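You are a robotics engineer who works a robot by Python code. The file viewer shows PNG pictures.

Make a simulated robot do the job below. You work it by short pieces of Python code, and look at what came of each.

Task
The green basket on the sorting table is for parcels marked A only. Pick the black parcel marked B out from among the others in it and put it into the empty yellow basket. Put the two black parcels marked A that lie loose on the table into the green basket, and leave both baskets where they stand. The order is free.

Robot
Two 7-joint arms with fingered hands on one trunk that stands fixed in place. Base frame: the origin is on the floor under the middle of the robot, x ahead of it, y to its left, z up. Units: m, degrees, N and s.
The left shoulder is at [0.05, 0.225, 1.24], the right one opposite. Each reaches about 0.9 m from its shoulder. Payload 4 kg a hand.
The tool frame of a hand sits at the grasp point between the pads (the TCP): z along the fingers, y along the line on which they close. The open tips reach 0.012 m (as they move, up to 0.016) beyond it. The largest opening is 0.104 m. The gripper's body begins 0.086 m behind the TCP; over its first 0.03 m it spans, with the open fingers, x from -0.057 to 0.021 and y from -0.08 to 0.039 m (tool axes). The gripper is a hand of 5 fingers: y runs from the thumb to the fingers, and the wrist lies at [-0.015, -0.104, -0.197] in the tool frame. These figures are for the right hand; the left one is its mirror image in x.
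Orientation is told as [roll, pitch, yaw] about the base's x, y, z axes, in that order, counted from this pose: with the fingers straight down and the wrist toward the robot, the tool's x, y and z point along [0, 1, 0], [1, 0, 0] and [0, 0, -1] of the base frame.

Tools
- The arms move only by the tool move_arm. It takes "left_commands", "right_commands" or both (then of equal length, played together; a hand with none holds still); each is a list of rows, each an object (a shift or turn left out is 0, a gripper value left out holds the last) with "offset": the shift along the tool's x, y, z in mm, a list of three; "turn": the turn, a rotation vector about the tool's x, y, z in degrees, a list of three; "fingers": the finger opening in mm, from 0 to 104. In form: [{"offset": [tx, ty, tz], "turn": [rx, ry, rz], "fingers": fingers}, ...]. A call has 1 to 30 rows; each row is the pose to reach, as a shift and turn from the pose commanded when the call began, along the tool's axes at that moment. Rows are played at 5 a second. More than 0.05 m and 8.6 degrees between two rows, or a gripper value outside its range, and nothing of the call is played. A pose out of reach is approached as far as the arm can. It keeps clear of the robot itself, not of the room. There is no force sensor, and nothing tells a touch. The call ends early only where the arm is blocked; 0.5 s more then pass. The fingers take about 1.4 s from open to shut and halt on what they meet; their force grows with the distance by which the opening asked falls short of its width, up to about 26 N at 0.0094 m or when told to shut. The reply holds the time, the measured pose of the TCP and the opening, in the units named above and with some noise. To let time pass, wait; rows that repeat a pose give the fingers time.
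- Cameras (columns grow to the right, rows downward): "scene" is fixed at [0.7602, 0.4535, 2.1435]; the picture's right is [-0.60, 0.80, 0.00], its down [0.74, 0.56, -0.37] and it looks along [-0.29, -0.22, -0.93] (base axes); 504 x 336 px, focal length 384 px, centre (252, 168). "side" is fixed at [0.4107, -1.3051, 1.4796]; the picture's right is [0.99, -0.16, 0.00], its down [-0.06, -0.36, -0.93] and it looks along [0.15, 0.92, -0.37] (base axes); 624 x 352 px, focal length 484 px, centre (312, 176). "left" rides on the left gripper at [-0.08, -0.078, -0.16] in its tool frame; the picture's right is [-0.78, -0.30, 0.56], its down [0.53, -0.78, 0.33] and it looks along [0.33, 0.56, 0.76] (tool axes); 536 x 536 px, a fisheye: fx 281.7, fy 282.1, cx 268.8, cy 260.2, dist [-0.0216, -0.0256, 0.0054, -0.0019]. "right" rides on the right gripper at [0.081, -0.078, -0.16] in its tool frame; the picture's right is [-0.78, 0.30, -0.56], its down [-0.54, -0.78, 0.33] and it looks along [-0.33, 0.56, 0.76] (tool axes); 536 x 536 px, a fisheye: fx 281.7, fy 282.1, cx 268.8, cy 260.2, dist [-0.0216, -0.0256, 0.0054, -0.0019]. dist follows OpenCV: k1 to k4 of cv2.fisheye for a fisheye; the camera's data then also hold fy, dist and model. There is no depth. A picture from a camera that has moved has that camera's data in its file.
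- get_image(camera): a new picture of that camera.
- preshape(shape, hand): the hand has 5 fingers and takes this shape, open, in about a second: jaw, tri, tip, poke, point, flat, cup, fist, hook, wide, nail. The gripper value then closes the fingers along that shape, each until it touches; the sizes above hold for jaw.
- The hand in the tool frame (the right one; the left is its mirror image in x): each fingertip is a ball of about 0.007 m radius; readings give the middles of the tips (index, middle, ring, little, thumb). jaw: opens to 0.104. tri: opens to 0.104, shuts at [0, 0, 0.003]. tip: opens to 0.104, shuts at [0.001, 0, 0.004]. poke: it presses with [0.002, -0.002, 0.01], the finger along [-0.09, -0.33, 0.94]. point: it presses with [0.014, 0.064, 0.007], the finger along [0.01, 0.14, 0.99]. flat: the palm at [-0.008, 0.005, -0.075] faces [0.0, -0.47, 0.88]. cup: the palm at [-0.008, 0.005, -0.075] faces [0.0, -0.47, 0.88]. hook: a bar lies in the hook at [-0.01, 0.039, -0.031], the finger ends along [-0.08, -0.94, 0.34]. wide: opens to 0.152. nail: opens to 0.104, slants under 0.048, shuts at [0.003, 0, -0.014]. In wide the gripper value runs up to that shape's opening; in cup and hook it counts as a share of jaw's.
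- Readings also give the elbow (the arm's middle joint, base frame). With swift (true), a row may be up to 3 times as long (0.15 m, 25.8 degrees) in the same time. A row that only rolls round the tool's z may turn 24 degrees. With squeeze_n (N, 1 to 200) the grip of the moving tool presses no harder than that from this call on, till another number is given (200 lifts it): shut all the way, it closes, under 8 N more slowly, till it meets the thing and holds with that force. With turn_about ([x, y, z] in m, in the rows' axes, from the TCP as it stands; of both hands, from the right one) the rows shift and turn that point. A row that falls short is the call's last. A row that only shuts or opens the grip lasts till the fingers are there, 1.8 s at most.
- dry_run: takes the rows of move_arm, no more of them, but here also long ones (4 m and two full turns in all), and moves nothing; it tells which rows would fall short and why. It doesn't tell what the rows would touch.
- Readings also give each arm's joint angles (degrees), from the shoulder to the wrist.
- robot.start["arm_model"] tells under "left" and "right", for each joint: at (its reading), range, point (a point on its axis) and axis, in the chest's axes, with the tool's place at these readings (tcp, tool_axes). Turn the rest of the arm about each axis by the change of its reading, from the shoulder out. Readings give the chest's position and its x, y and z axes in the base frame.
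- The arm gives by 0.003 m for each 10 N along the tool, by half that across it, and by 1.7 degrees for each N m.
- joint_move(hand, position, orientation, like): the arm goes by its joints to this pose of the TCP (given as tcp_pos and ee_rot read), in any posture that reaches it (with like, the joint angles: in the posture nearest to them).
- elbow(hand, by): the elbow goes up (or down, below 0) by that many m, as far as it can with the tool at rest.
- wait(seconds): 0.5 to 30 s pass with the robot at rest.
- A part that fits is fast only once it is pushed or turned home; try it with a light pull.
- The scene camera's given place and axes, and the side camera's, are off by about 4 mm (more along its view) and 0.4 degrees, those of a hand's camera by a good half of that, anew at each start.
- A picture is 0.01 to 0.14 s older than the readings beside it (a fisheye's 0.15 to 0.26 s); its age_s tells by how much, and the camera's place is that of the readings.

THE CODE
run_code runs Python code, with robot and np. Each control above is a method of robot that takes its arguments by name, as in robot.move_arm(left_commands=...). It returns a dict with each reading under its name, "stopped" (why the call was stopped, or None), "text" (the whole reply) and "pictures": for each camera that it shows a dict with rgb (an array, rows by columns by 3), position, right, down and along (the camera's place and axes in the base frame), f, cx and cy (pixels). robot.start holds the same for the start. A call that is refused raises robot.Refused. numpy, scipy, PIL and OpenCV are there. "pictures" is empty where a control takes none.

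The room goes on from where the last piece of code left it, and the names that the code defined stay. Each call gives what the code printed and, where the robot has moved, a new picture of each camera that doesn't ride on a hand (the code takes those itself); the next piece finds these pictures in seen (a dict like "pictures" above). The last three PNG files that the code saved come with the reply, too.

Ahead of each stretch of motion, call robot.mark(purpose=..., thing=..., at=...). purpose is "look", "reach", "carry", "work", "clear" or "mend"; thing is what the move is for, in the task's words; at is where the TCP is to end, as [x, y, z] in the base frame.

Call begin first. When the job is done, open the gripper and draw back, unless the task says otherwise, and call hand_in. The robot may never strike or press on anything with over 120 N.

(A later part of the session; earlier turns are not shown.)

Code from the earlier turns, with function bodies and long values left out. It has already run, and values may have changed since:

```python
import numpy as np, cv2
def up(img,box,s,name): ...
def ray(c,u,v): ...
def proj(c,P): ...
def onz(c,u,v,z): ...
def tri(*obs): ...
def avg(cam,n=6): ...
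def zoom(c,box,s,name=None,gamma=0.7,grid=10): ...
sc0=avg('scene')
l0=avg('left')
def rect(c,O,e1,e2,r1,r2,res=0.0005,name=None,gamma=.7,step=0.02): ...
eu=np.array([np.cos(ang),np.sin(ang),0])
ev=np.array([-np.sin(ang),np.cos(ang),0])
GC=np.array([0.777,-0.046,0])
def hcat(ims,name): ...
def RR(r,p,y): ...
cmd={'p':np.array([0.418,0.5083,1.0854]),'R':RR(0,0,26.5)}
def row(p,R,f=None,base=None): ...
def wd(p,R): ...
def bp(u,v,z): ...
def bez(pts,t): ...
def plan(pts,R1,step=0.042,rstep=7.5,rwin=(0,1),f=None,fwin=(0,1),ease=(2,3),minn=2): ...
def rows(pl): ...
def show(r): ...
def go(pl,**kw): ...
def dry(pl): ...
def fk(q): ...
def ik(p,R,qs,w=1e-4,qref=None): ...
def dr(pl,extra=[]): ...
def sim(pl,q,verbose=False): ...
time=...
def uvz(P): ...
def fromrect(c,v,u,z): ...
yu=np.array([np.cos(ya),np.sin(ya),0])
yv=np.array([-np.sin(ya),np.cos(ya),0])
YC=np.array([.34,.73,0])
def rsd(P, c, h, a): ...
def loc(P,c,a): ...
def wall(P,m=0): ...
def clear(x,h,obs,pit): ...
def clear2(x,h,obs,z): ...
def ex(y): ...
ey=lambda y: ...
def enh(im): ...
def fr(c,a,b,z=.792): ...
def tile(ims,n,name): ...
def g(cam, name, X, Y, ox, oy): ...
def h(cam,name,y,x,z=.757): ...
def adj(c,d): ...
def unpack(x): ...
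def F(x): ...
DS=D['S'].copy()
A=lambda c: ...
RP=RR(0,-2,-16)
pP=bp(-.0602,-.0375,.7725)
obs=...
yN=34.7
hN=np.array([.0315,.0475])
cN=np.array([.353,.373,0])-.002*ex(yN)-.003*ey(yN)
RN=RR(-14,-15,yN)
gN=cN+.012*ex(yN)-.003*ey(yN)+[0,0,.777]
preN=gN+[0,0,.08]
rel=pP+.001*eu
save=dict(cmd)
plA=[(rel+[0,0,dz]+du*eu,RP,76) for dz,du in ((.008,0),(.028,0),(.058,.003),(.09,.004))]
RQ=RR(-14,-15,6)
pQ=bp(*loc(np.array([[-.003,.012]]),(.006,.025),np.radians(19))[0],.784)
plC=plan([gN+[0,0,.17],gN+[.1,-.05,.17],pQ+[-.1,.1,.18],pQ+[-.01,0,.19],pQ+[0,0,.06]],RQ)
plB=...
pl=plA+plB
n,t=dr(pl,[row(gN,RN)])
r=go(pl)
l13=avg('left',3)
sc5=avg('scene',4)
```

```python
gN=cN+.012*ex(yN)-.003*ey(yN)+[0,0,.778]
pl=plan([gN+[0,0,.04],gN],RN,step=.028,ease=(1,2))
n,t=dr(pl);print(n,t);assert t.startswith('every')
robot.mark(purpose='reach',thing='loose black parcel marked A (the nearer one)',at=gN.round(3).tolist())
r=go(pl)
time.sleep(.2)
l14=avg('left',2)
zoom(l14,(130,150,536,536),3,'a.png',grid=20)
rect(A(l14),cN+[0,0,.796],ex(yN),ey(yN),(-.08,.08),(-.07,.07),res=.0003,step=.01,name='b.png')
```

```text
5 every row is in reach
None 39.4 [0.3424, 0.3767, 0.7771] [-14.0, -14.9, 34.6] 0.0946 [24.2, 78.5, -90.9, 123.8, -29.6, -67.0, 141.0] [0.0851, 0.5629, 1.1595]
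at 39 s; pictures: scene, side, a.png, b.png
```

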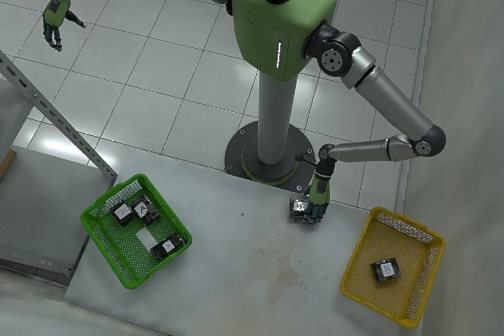

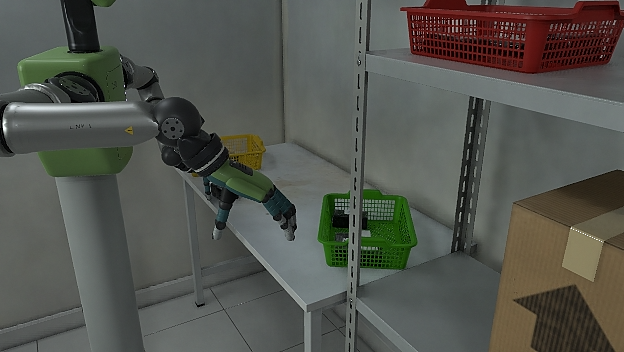

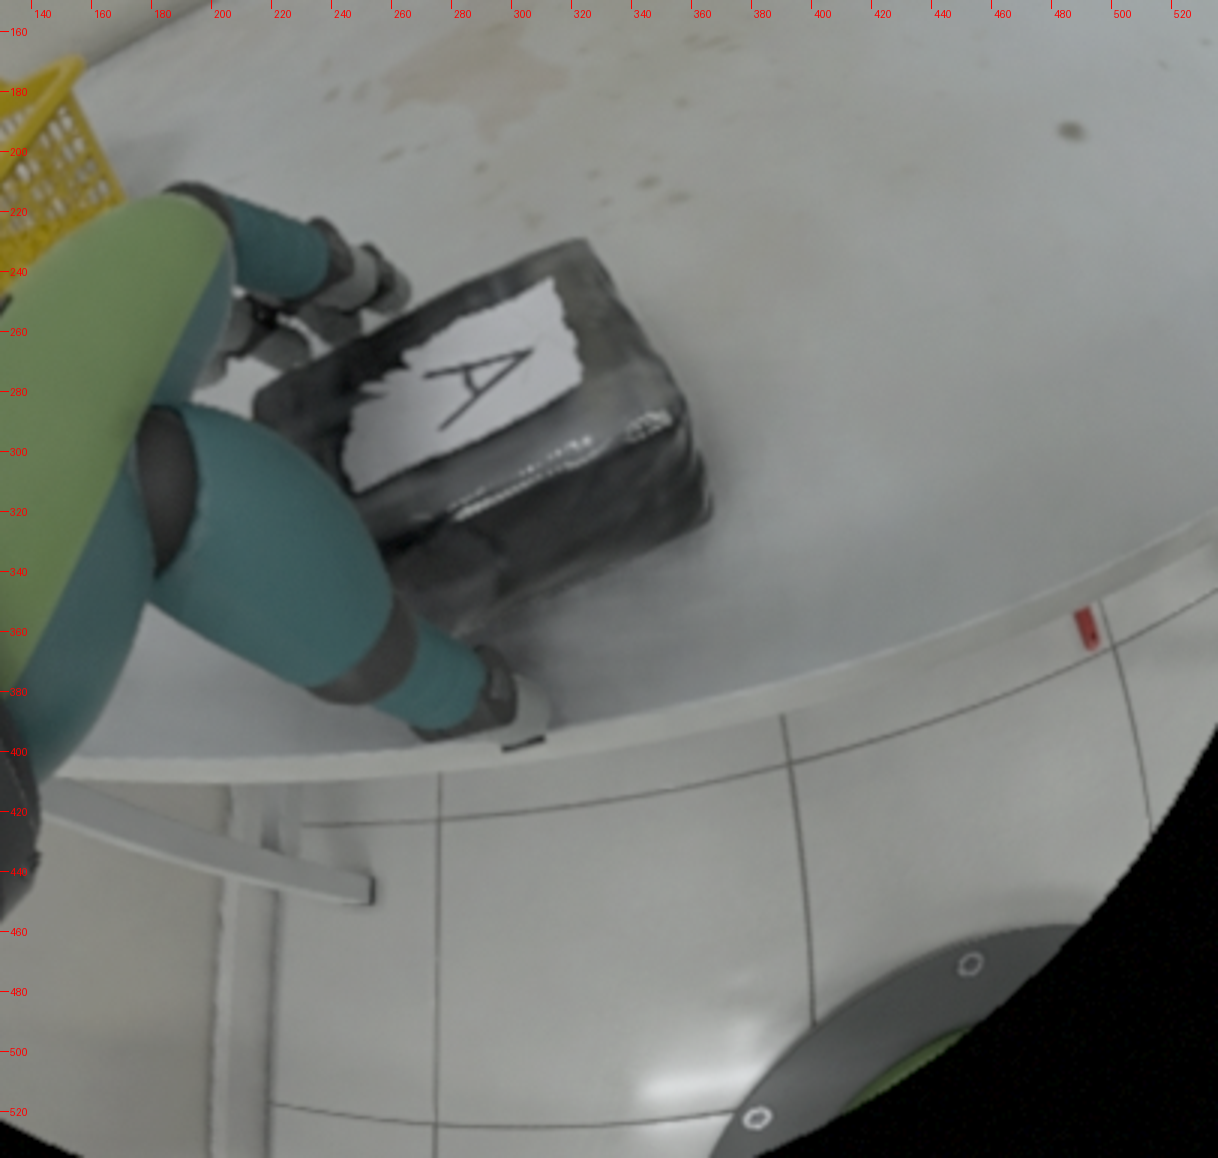

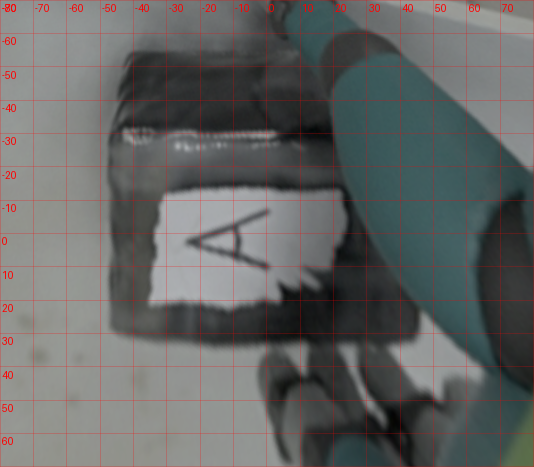

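```python
r=go([(cmd['p'],cmd['R'],0)],squeeze_n=18);print(r['left_fingertips'])
time.sleep(.25)
l15=avg('left',2)
zoom(l15,(130,150,536,536),3,'a.png',grid=20)
tp=np.array(r['left_tcp_pos']);tp[2]=0
rect(A(l15),tp+[0,0,.796],ex(yN),ey(yN),(-.08,.08),(-.07,.07),res=.0003,step=.01,name='b.png')
```

```text
None 41.3 [0.3422, 0.377, 0.7776] [-13.9, -14.8, 34.6] 0.0656 [24.3, 78.7, -90.9, 123.9, -29.5, -66.9, 140.9] [0.0851, 0.5629, 1.1595]
[[-0.0058, 0.0446, 0.0049], [0.0123, 0.0408, 0.0032], [0.0272, 0.0423, 0.0005], [0.0417, 0.0464, -0.0146], [-0.0016, -0.0373, 0.0034]]
at 41 s; pictures: scene, side, a.png, b.png
```

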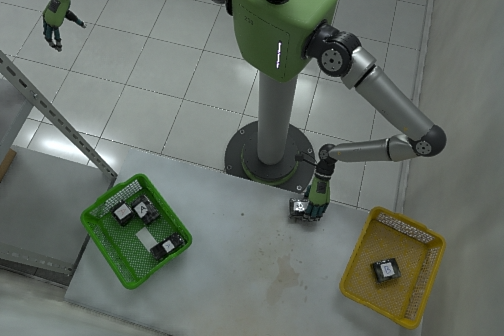

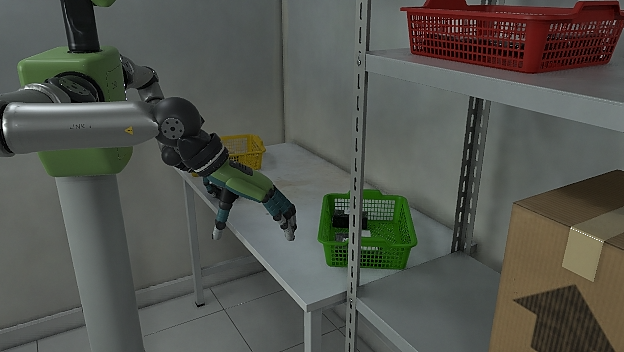

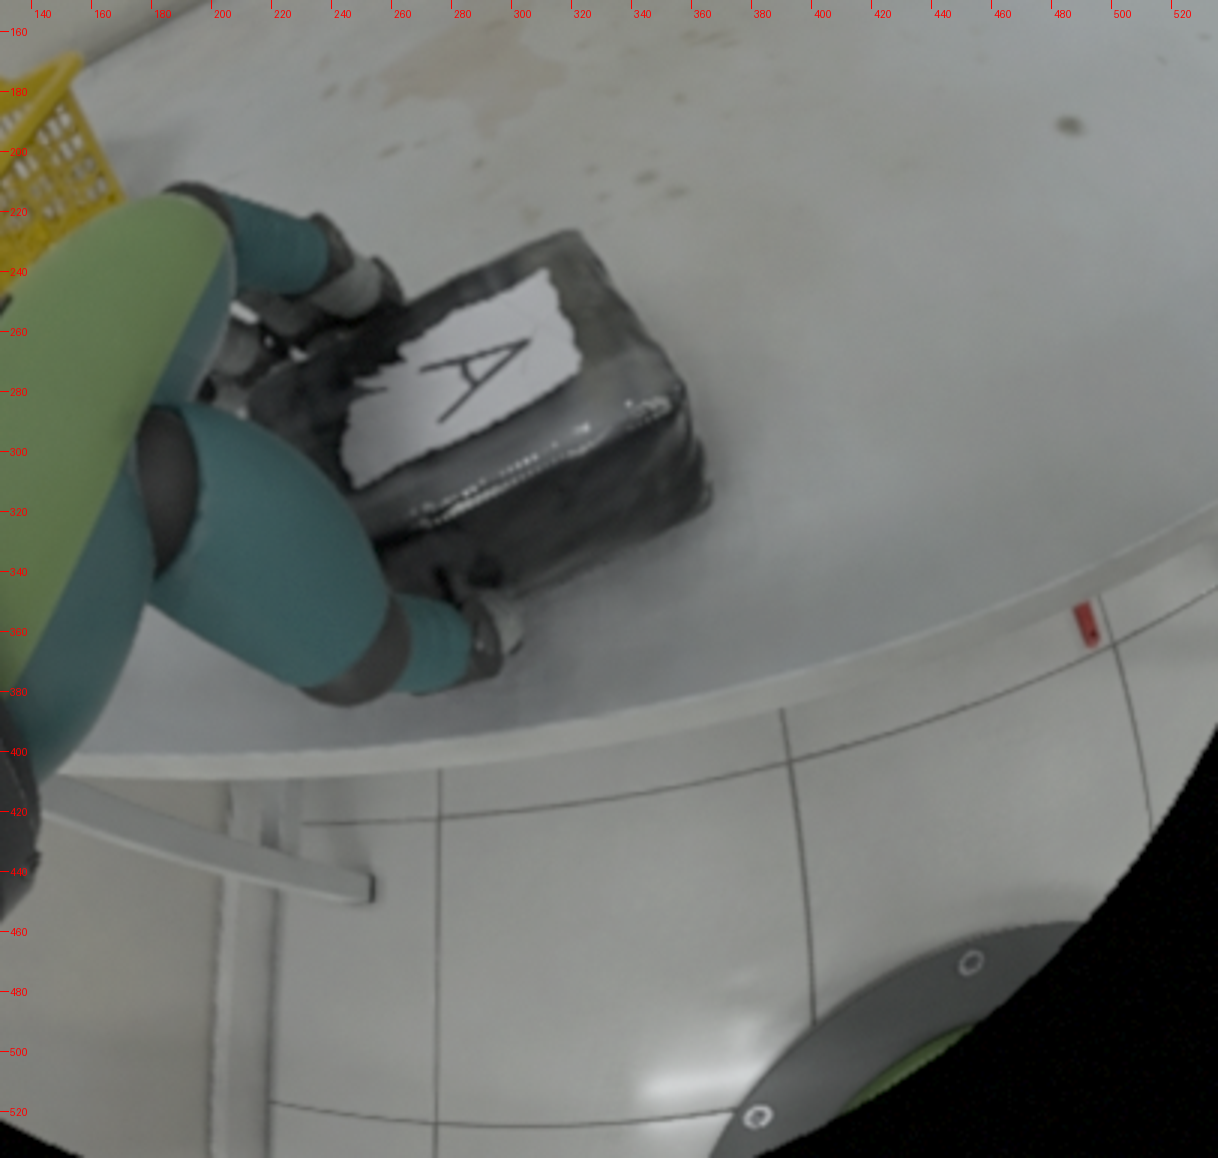

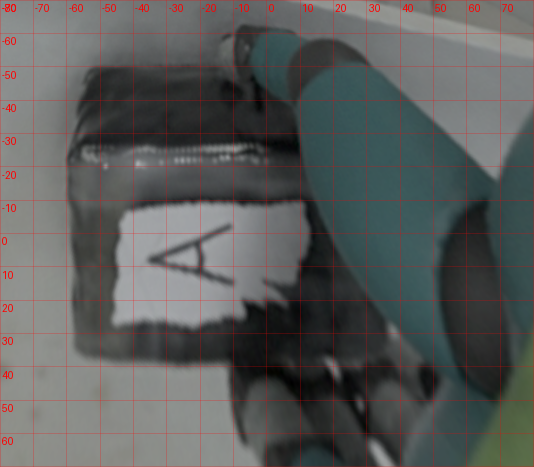

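```python
obs=[((.005,-.097),np.array([.029,.038]),0.03),((-.051,.107),np.array([.054,.024]),0.04),((-.0615,-.054),np.array([.0315,.053]),-0.01)]
hN=np.array([.0325,.048]);cand=[]
for ph in range(4,32,2):
    R=RR(-14,-15,-13+ph-2)
    for v in np.arange(.012,.045,.001):
        off=loc(np.array([[-.005,.012]]),(0,0),np.radians(ph-2))[0]
        us=np.arange(.03,-.04,-.001);W=np.array([wd(bp(u+off[0],v+off[1],.784),R) for u in us])
        if not (W<=.681).any():continue
        u=us[np.argmax(W<=.681)];c,_,cs=clear((u,v,ph,-.012),hN,obs,-15)
        cand.append((round(float(c),4),ph,round(float(u),3),round(float(v),3),off))
cand.sort(key=lambda x:-x[0]);print([c[:4] for c in cand[:8]])
c,ph,u,v,off=cand[0]
RQ=RR(-14,-15,-13+ph-2);pQ=bp(u+off[0],v+off[1],.784);hov=pQ+[0,0,.062];print(uvz(pQ),wd(pQ,RQ))
pl=plan([gN+[0,0,.13],gN+[.12,-.03,.15],pQ+[-.1,.1,.17],pQ+[-.01,0,.19],hov],RQ,ease=(3,2))
o,e=sim(pl,np.array(r['left_joint angles']),True)
print(dr(pl,[row(pQ,RQ)]))
```

```text
[(0.011, 20, 0.008, 0.023), (0.0109, 20, 0.008, 0.024), (0.0103, 20, 0.008, 0.022), (0.0103, 22, 0.008, 0.024), (0.0102, 18, 0.007, 0.025), (0.01, 18, 0.007, 0.024), (0.0099, 20, 0.008, 0.025), (0.0098, 16, 0.007, 0.025)]
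[-0.0005  0.0329  0.784 ] 0.6809127464068064
[0.343 0.378 0.788] [ 25.  80. -91. 125. -29. -67. 140.] 0.0 [0.08 0.57 1.17]
[0.345 0.377 0.808] [ 26.  82. -90. 129. -27. -66. 138.] 0.0 [0.08 0.57 1.18]
[0.356 0.372 0.836] [ 28.  85. -88. 132. -23. -66. 134.] 0.0 [0.07 0.57 1.2 ]
[0.38  0.359 0.866] [ 32.  85. -85. 135. -15. -65. 127.] 0.0 [0.08 0.57 1.2 ]
[0.409 0.339 0.886] [ 37.  82. -82. 135.  -8. -66. 120.] 0.0 [0.09 0.57 1.19]
[0.44  0.317 0.901] [ 41.  78. -79. 134.  -2. -68. 114.] 0.0 [0.11 0.56 1.17]
[0.47  0.292 0.912] [ 45.  72. -78. 131.   3. -69. 109.] 0.0 [0.14 0.55 1.15]
[0.5   0.266 0.92 ] [ 49.  66. -77. 128.   7. -70. 105.] 0.0 [0.17 0.54 1.14]
[0.53  0.239 0.926] [ 52.  61. -76. 124.  10. -71. 101.] 0.0 [0.2  0.52 1.13]
[0.56  0.212 0.932] [ 55.  55. -76. 119.  12. -71.  97.] 0.0 [0.23 0.5  1.12]
[0.589 0.183 0.936] [ 57.  49. -76. 113.  14. -70.  94.] 0.0 [0.26 0.48 1.11]
[0.618 0.155 0.938] [ 59.  44. -76. 107.  16. -68.  92.] 0.0 [0.28 0.45 1.11]
[0.646 0.126 0.94 ] [ 62.  38. -77. 100.  17. -66.  89.] 0.0 [0.3  0.43 1.11]
[0.675 0.097 0.939] [ 63.  32. -77.  93.  19. -63.  86.] 0.0 [0.33 0.4  1.11]
[0.703 0.067 0.937] [ 65.  26. -78.  84.  20. -59.  83.] 0.0 [0.34 0.36 1.11]
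[0.73  0.038 0.929] [ 66.  20. -78.  75.  21. -55.  81.] 0.0 [0.36 0.33 1.11]
[0.756 0.011 0.914] [ 67.  13. -79.  63.  22. -49.  78.] 0.0 [0.37 0.29 1.11]
[ 0.776 -0.008  0.885] [ 66.   7. -79.  50.  23. -42.  76.] 0.0 [0.37 0.25 1.1 ]
[ 0.782 -0.013  0.859] [ 65.   3. -80.  42.  23. -36.  75.] 0.0 [0.37 0.22 1.09]
[ 0.784 -0.014  0.846] [ 64.   2. -80.  38.  22. -34.  74.] 0.0 [0.37 0.21 1.09]
(20, 'every row is in reach')
at 41 s; pictures: scene, side
```

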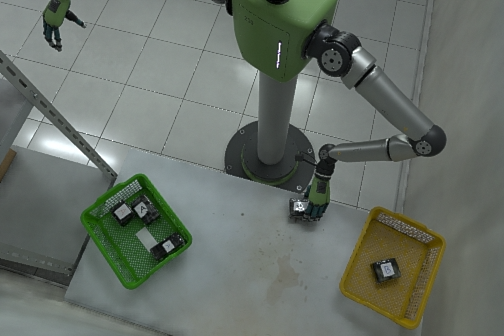

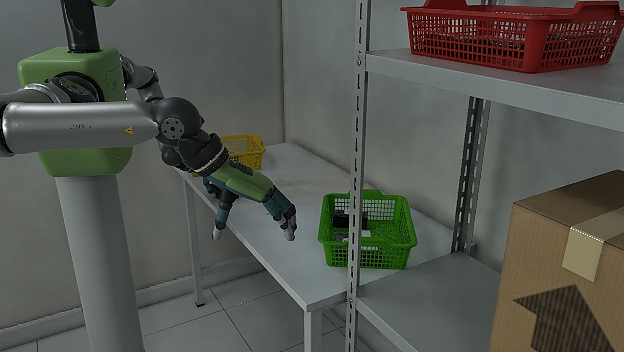

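```python
robot.mark(purpose='carry',thing='loose black parcel marked A (the nearer one)',at=pQ.round(3).tolist())
r=go(pl);print(r['left_fingertips'],uvz(r['left_tcp_pos']))
time.sleep(.3)
l16=avg('left',3)
zoom(l16,(100,130,536,536),3,'a.png',grid=20)
zt=r['left_tcp_pos'][2]+.0185
hcat([rect(A(l16),GC+[0,0,z],ev,eu,(-.12,.15),(-.14,.10),res=.00035,step=.01) for z in (zt,.79)],'b.png')
```

```text
None 45.8 [0.7855, -0.0157, 0.8459] [-14.0, -15.3, 5.1] 0.0652 [63.6, 1.3, -78.3, 38.4, 20.7, -33.9, 73.6] [0.3672, 0.2122, 1.0886]
[[-0.0066, 0.0444, 0.0052], [0.0106, 0.0418, 0.0035], [0.0272, 0.0423, 0.0005], [0.0416, 0.0408, -0.0113], [-0.0005, -0.0372, 0.0025]] [0.0015 0.0314 0.8459]
at 46 s; pictures: scene, side, a.png, b.png
```

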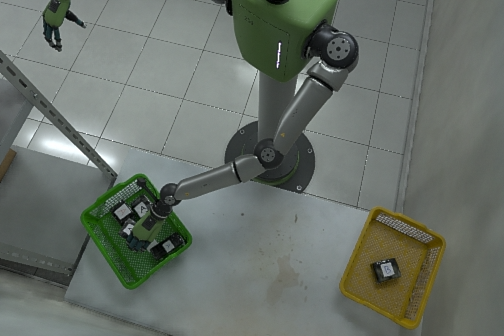

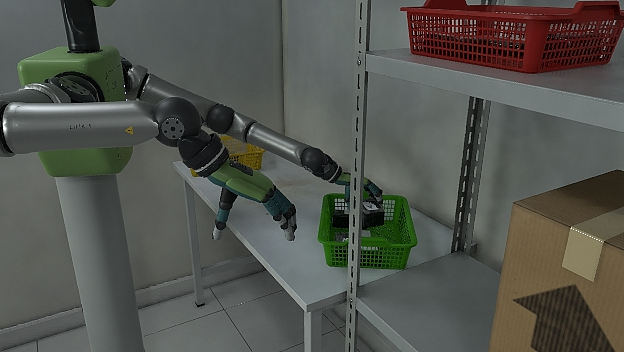

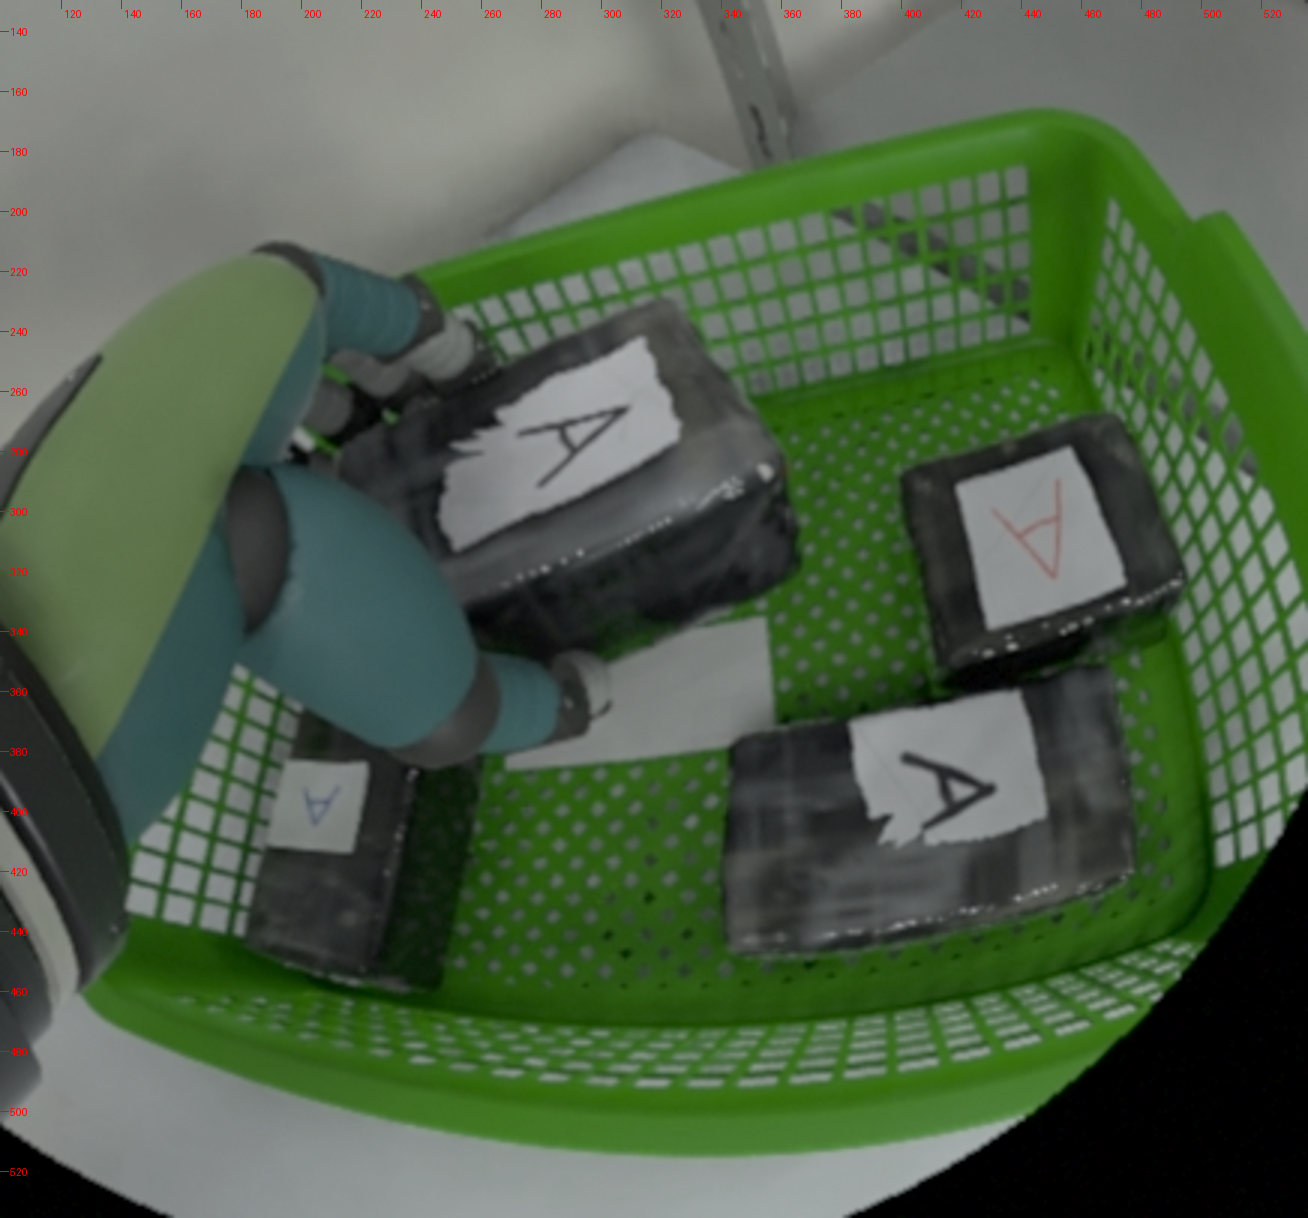

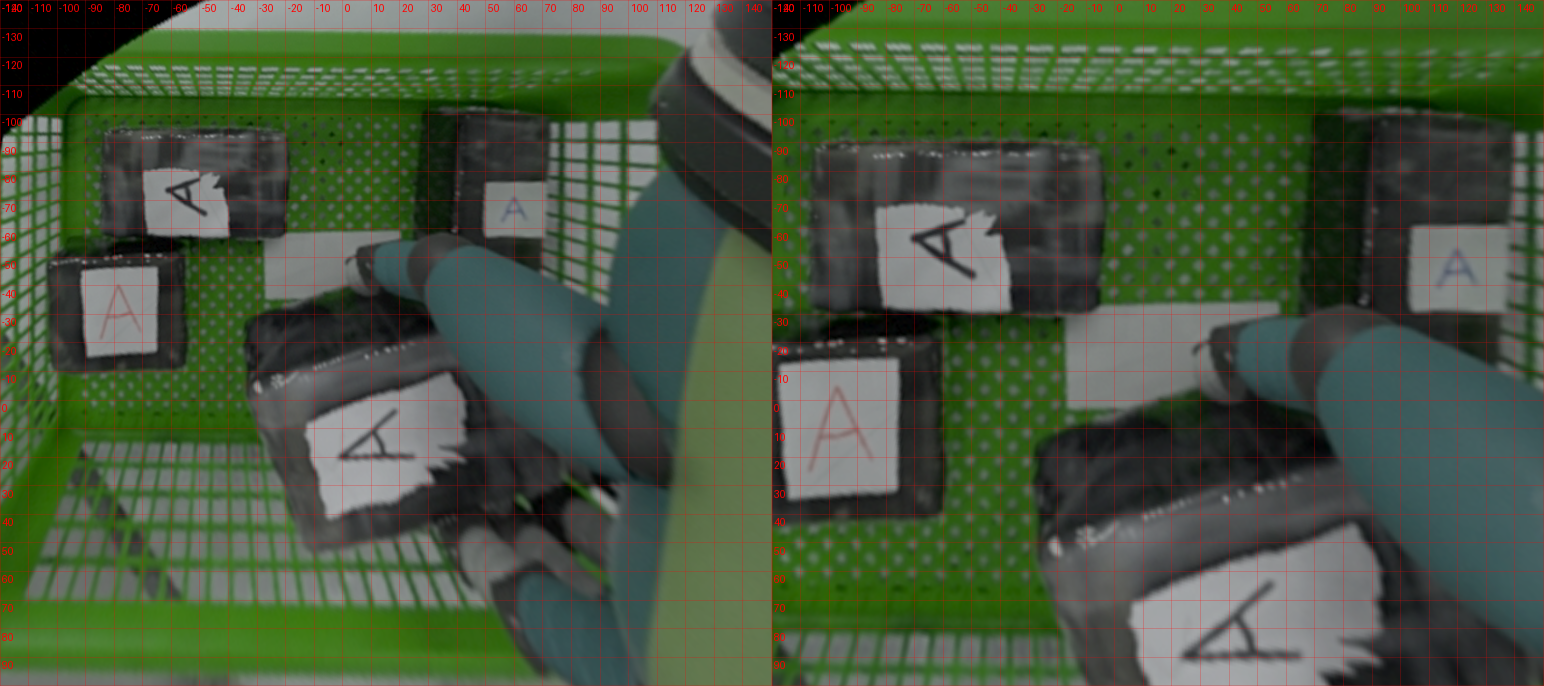

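```python
pl=[(pQ+[0,0,dz],RQ,None) for dz in (.051,.033,.017,.005,0)]
n,t=dr(pl);print(t);assert t.startswith('every')
robot.mark(purpose='carry',thing='loose black parcel marked A (the nearer one)',at=pQ.round(3).tolist())
r=go(pl);print(r['left_fingertips'],uvz(r['left_tcp_pos']))
time.sleep(.3)
l17=avg('left',3)
zoom(l17,(100,130,536,536),3,'a.png',grid=20)
```

```text
every row is in reach
None 47.3 [0.7844, -0.0131, 0.7834] [-14.1, -15.3, 5.1] 0.0652 [61.0, -10.0, -77.2, 13.0, 20.8, -18.5, 69.9] [0.3519, 0.1456, 1.0779]
[[-0.0066, 0.0444, 0.0052], [0.0106, 0.0418, 0.0035], [0.0272, 0.0423, 0.0005], [0.0416, 0.0408, -0.0113], [-0.0005, -0.0372, 0.0025]] [-0.0002  0.0337  0.7834]
at 47 s; pictures: scene, side, a.png
```

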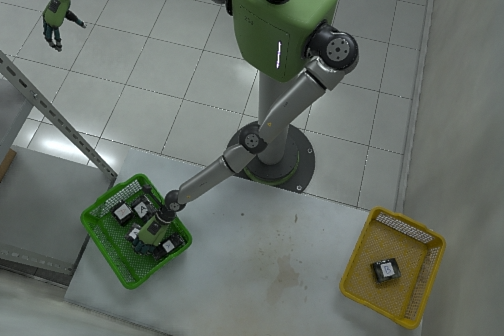

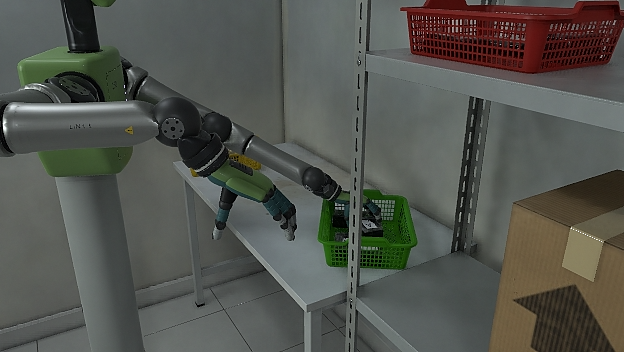

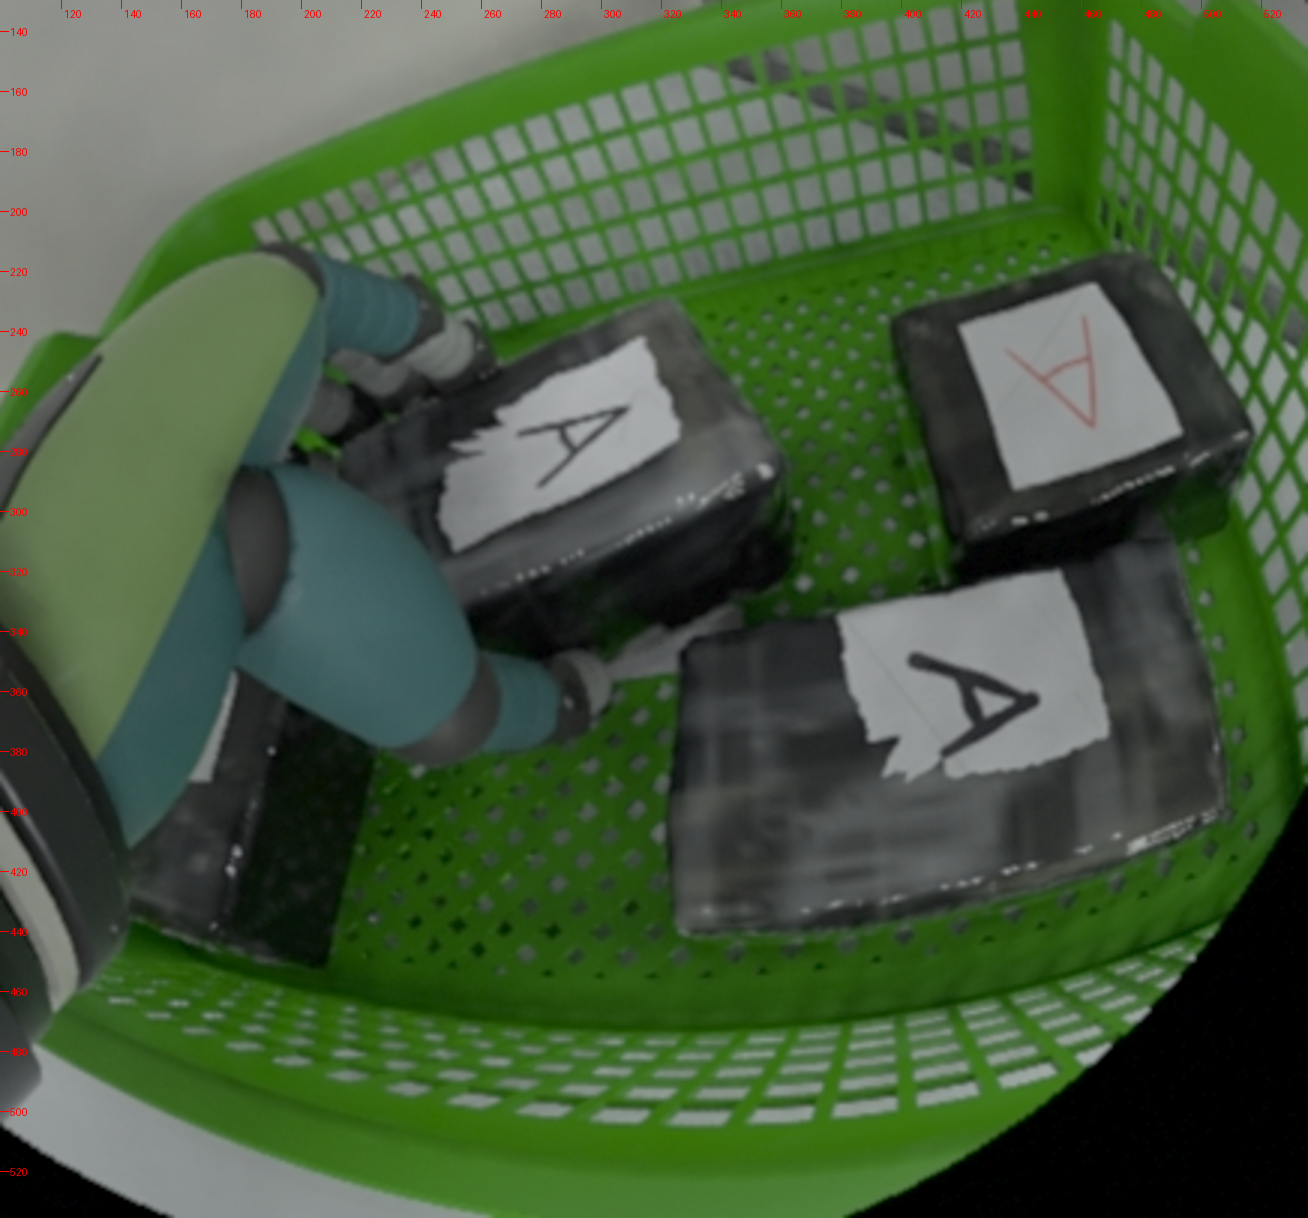

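```python
save=dict(cmd)
plA=[(pQ+[0,0,dz],RQ,84) for dz in (.01,.032,.062)]
cmd['p']=plA[-1][0]
end=np.array([.60,.19,.97])
plB=plan([pQ+[0,0,.17],end+[.06,-.07,-.01],end],RR(-4,-8,6),step=.044,ease=(0,2),rwin=(.3,1),f=(84,104),fwin=(.2,.8))
cmd.update(save)
pl=plA+plB
n,t=dr(pl);print(n,t);assert t.startswith('every')
robot.mark(purpose='clear',thing='loose black parcel marked A (the nearer one)',at=end.round(3).tolist())
r=go([(cmd['p'],cmd['R'],84)])
assert r['left_gripper_width']>.076
r=go(pl)
time.sleep(.3)
sc6=avg('scene',4);l18=avg('left',2)
hcat([rect(adj(c,DS),GC+[0,0,.79],ev,eu,(-.2,.2),(-.16,.16),res=.0005) for c in (sc0,sc6)],'a.png')
hcat([rect(adj(c,DS),YC+[0,0,.79],yv,yu,(-.17,.19),(-.21,.2),res=.0005) for c in (sc0,sc6)],'b.png')
zoom(l18,(0,0,536,536),2,'c.png',grid=0)
```

```text
12 every row is in reach
None 48.8 [0.7841, -0.0129, 0.7841] [-14.0, -15.4, 5.1] 0.0878 [61.0, -10.0, -77.2, 13.0, 20.6, -18.6, 70.1] [0.3519, 0.1456, 1.0779]
None 51.7 [0.6011, 0.1891, 0.9708] [-4.2, -7.8, 6.1] 0.1026 [72.8, 49.5, -83.8, 109.0, 35.4, -67.4, 76.2] [0.2807, 0.4805, 1.1746]
at 52 s; pictures: scene, side, a.png, b.png, c.png
```

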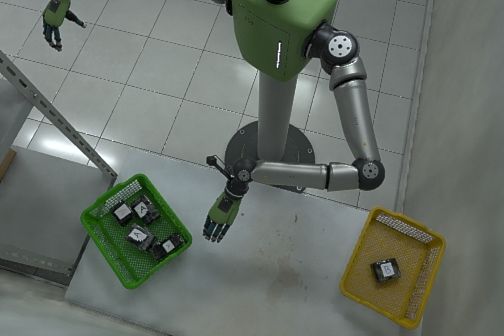

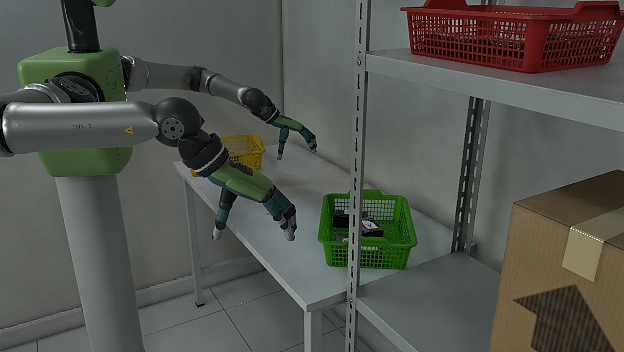

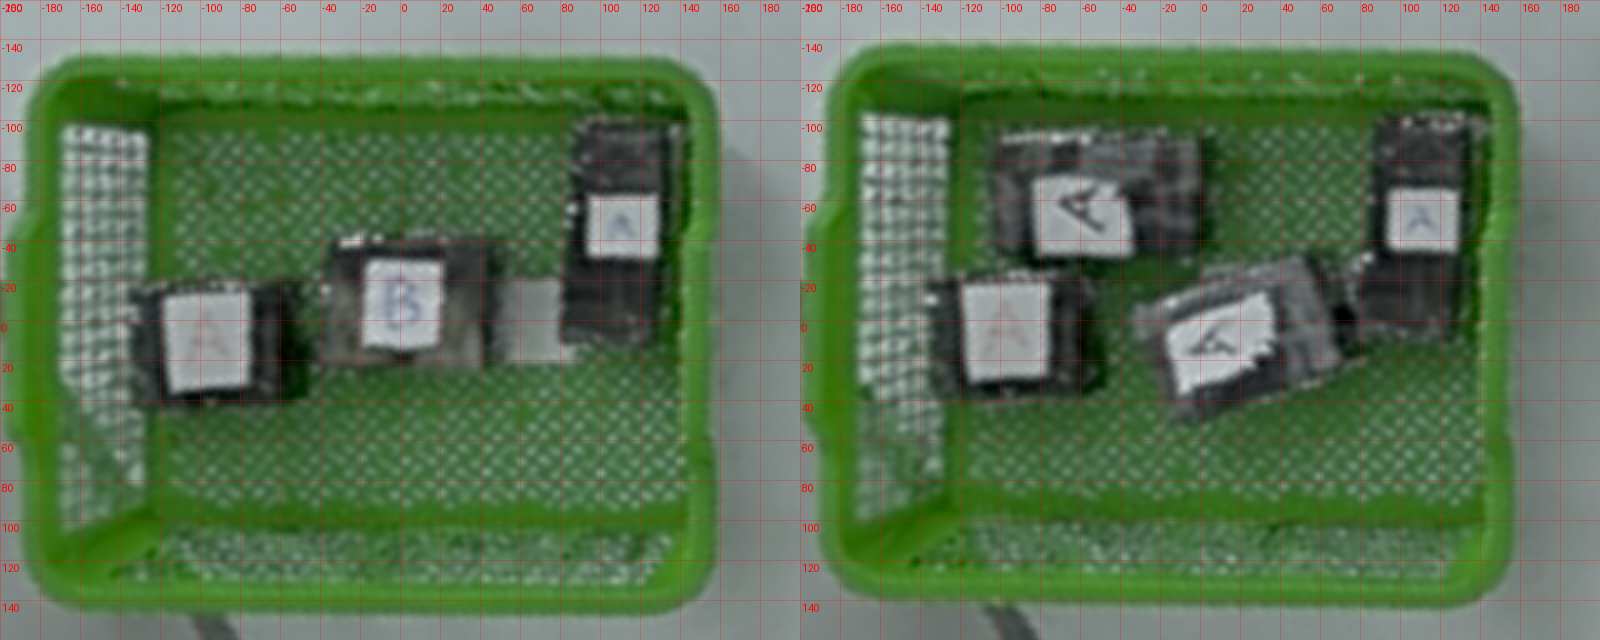

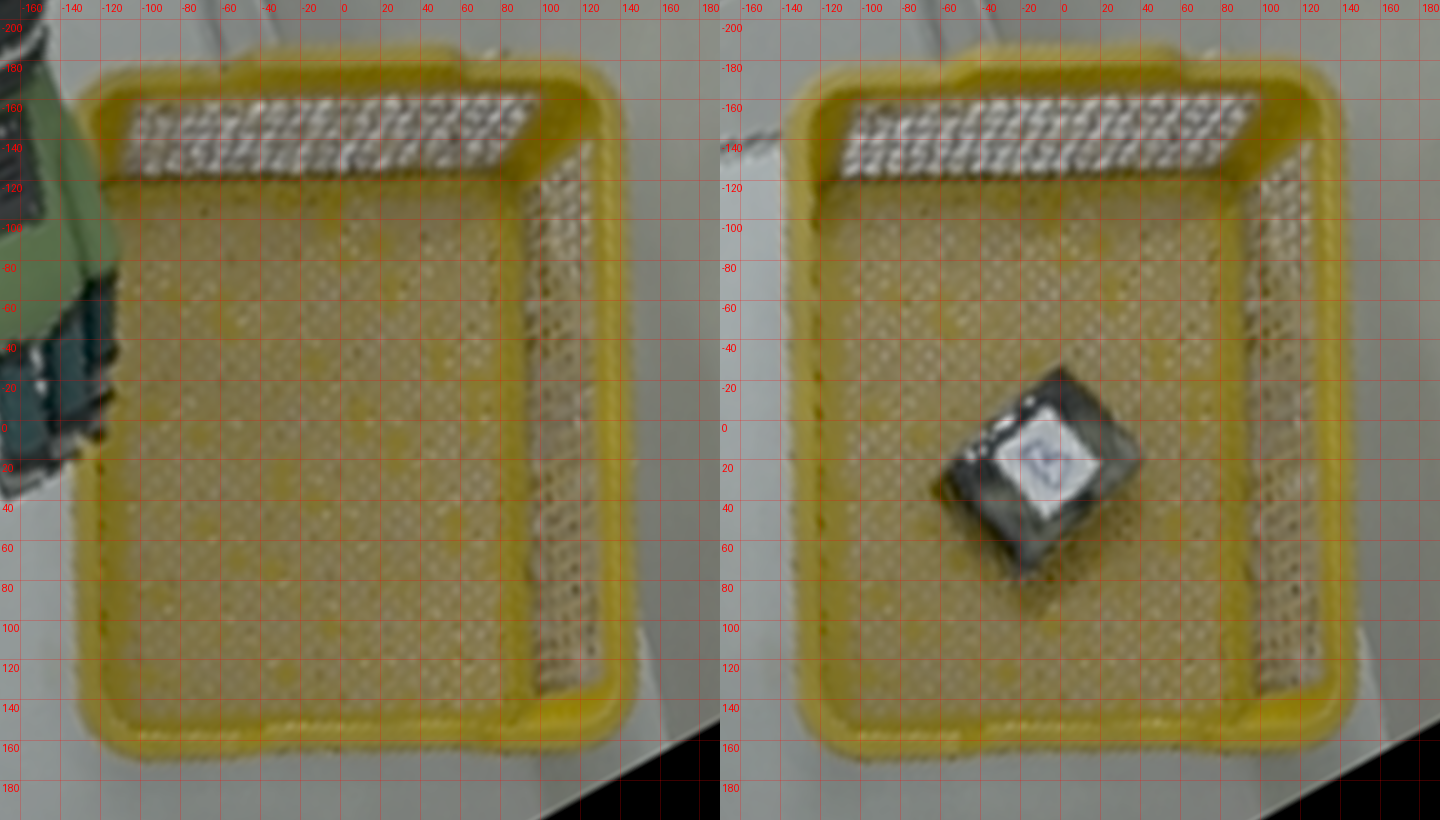

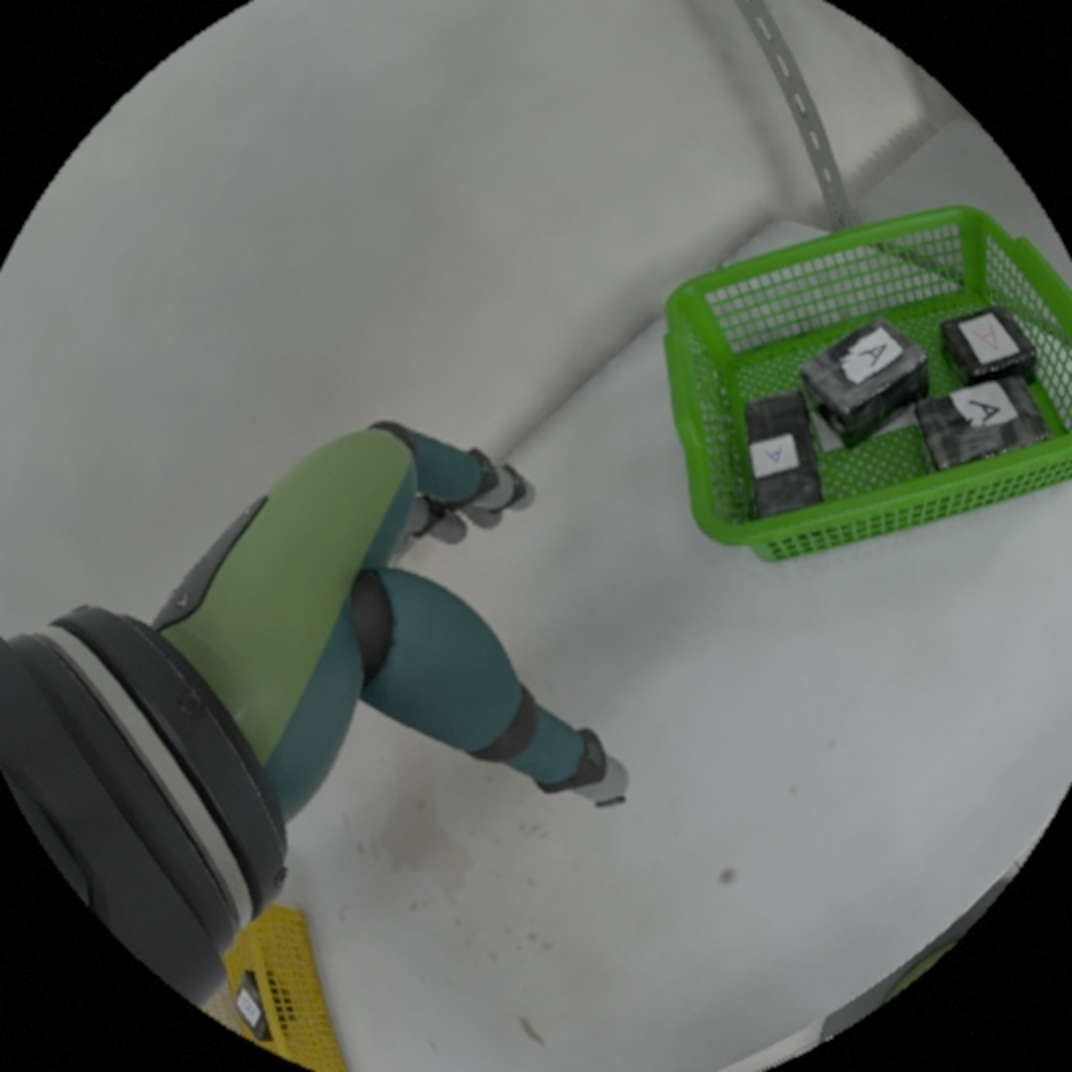

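Request:
hand_in()

```text
Handed in.
```

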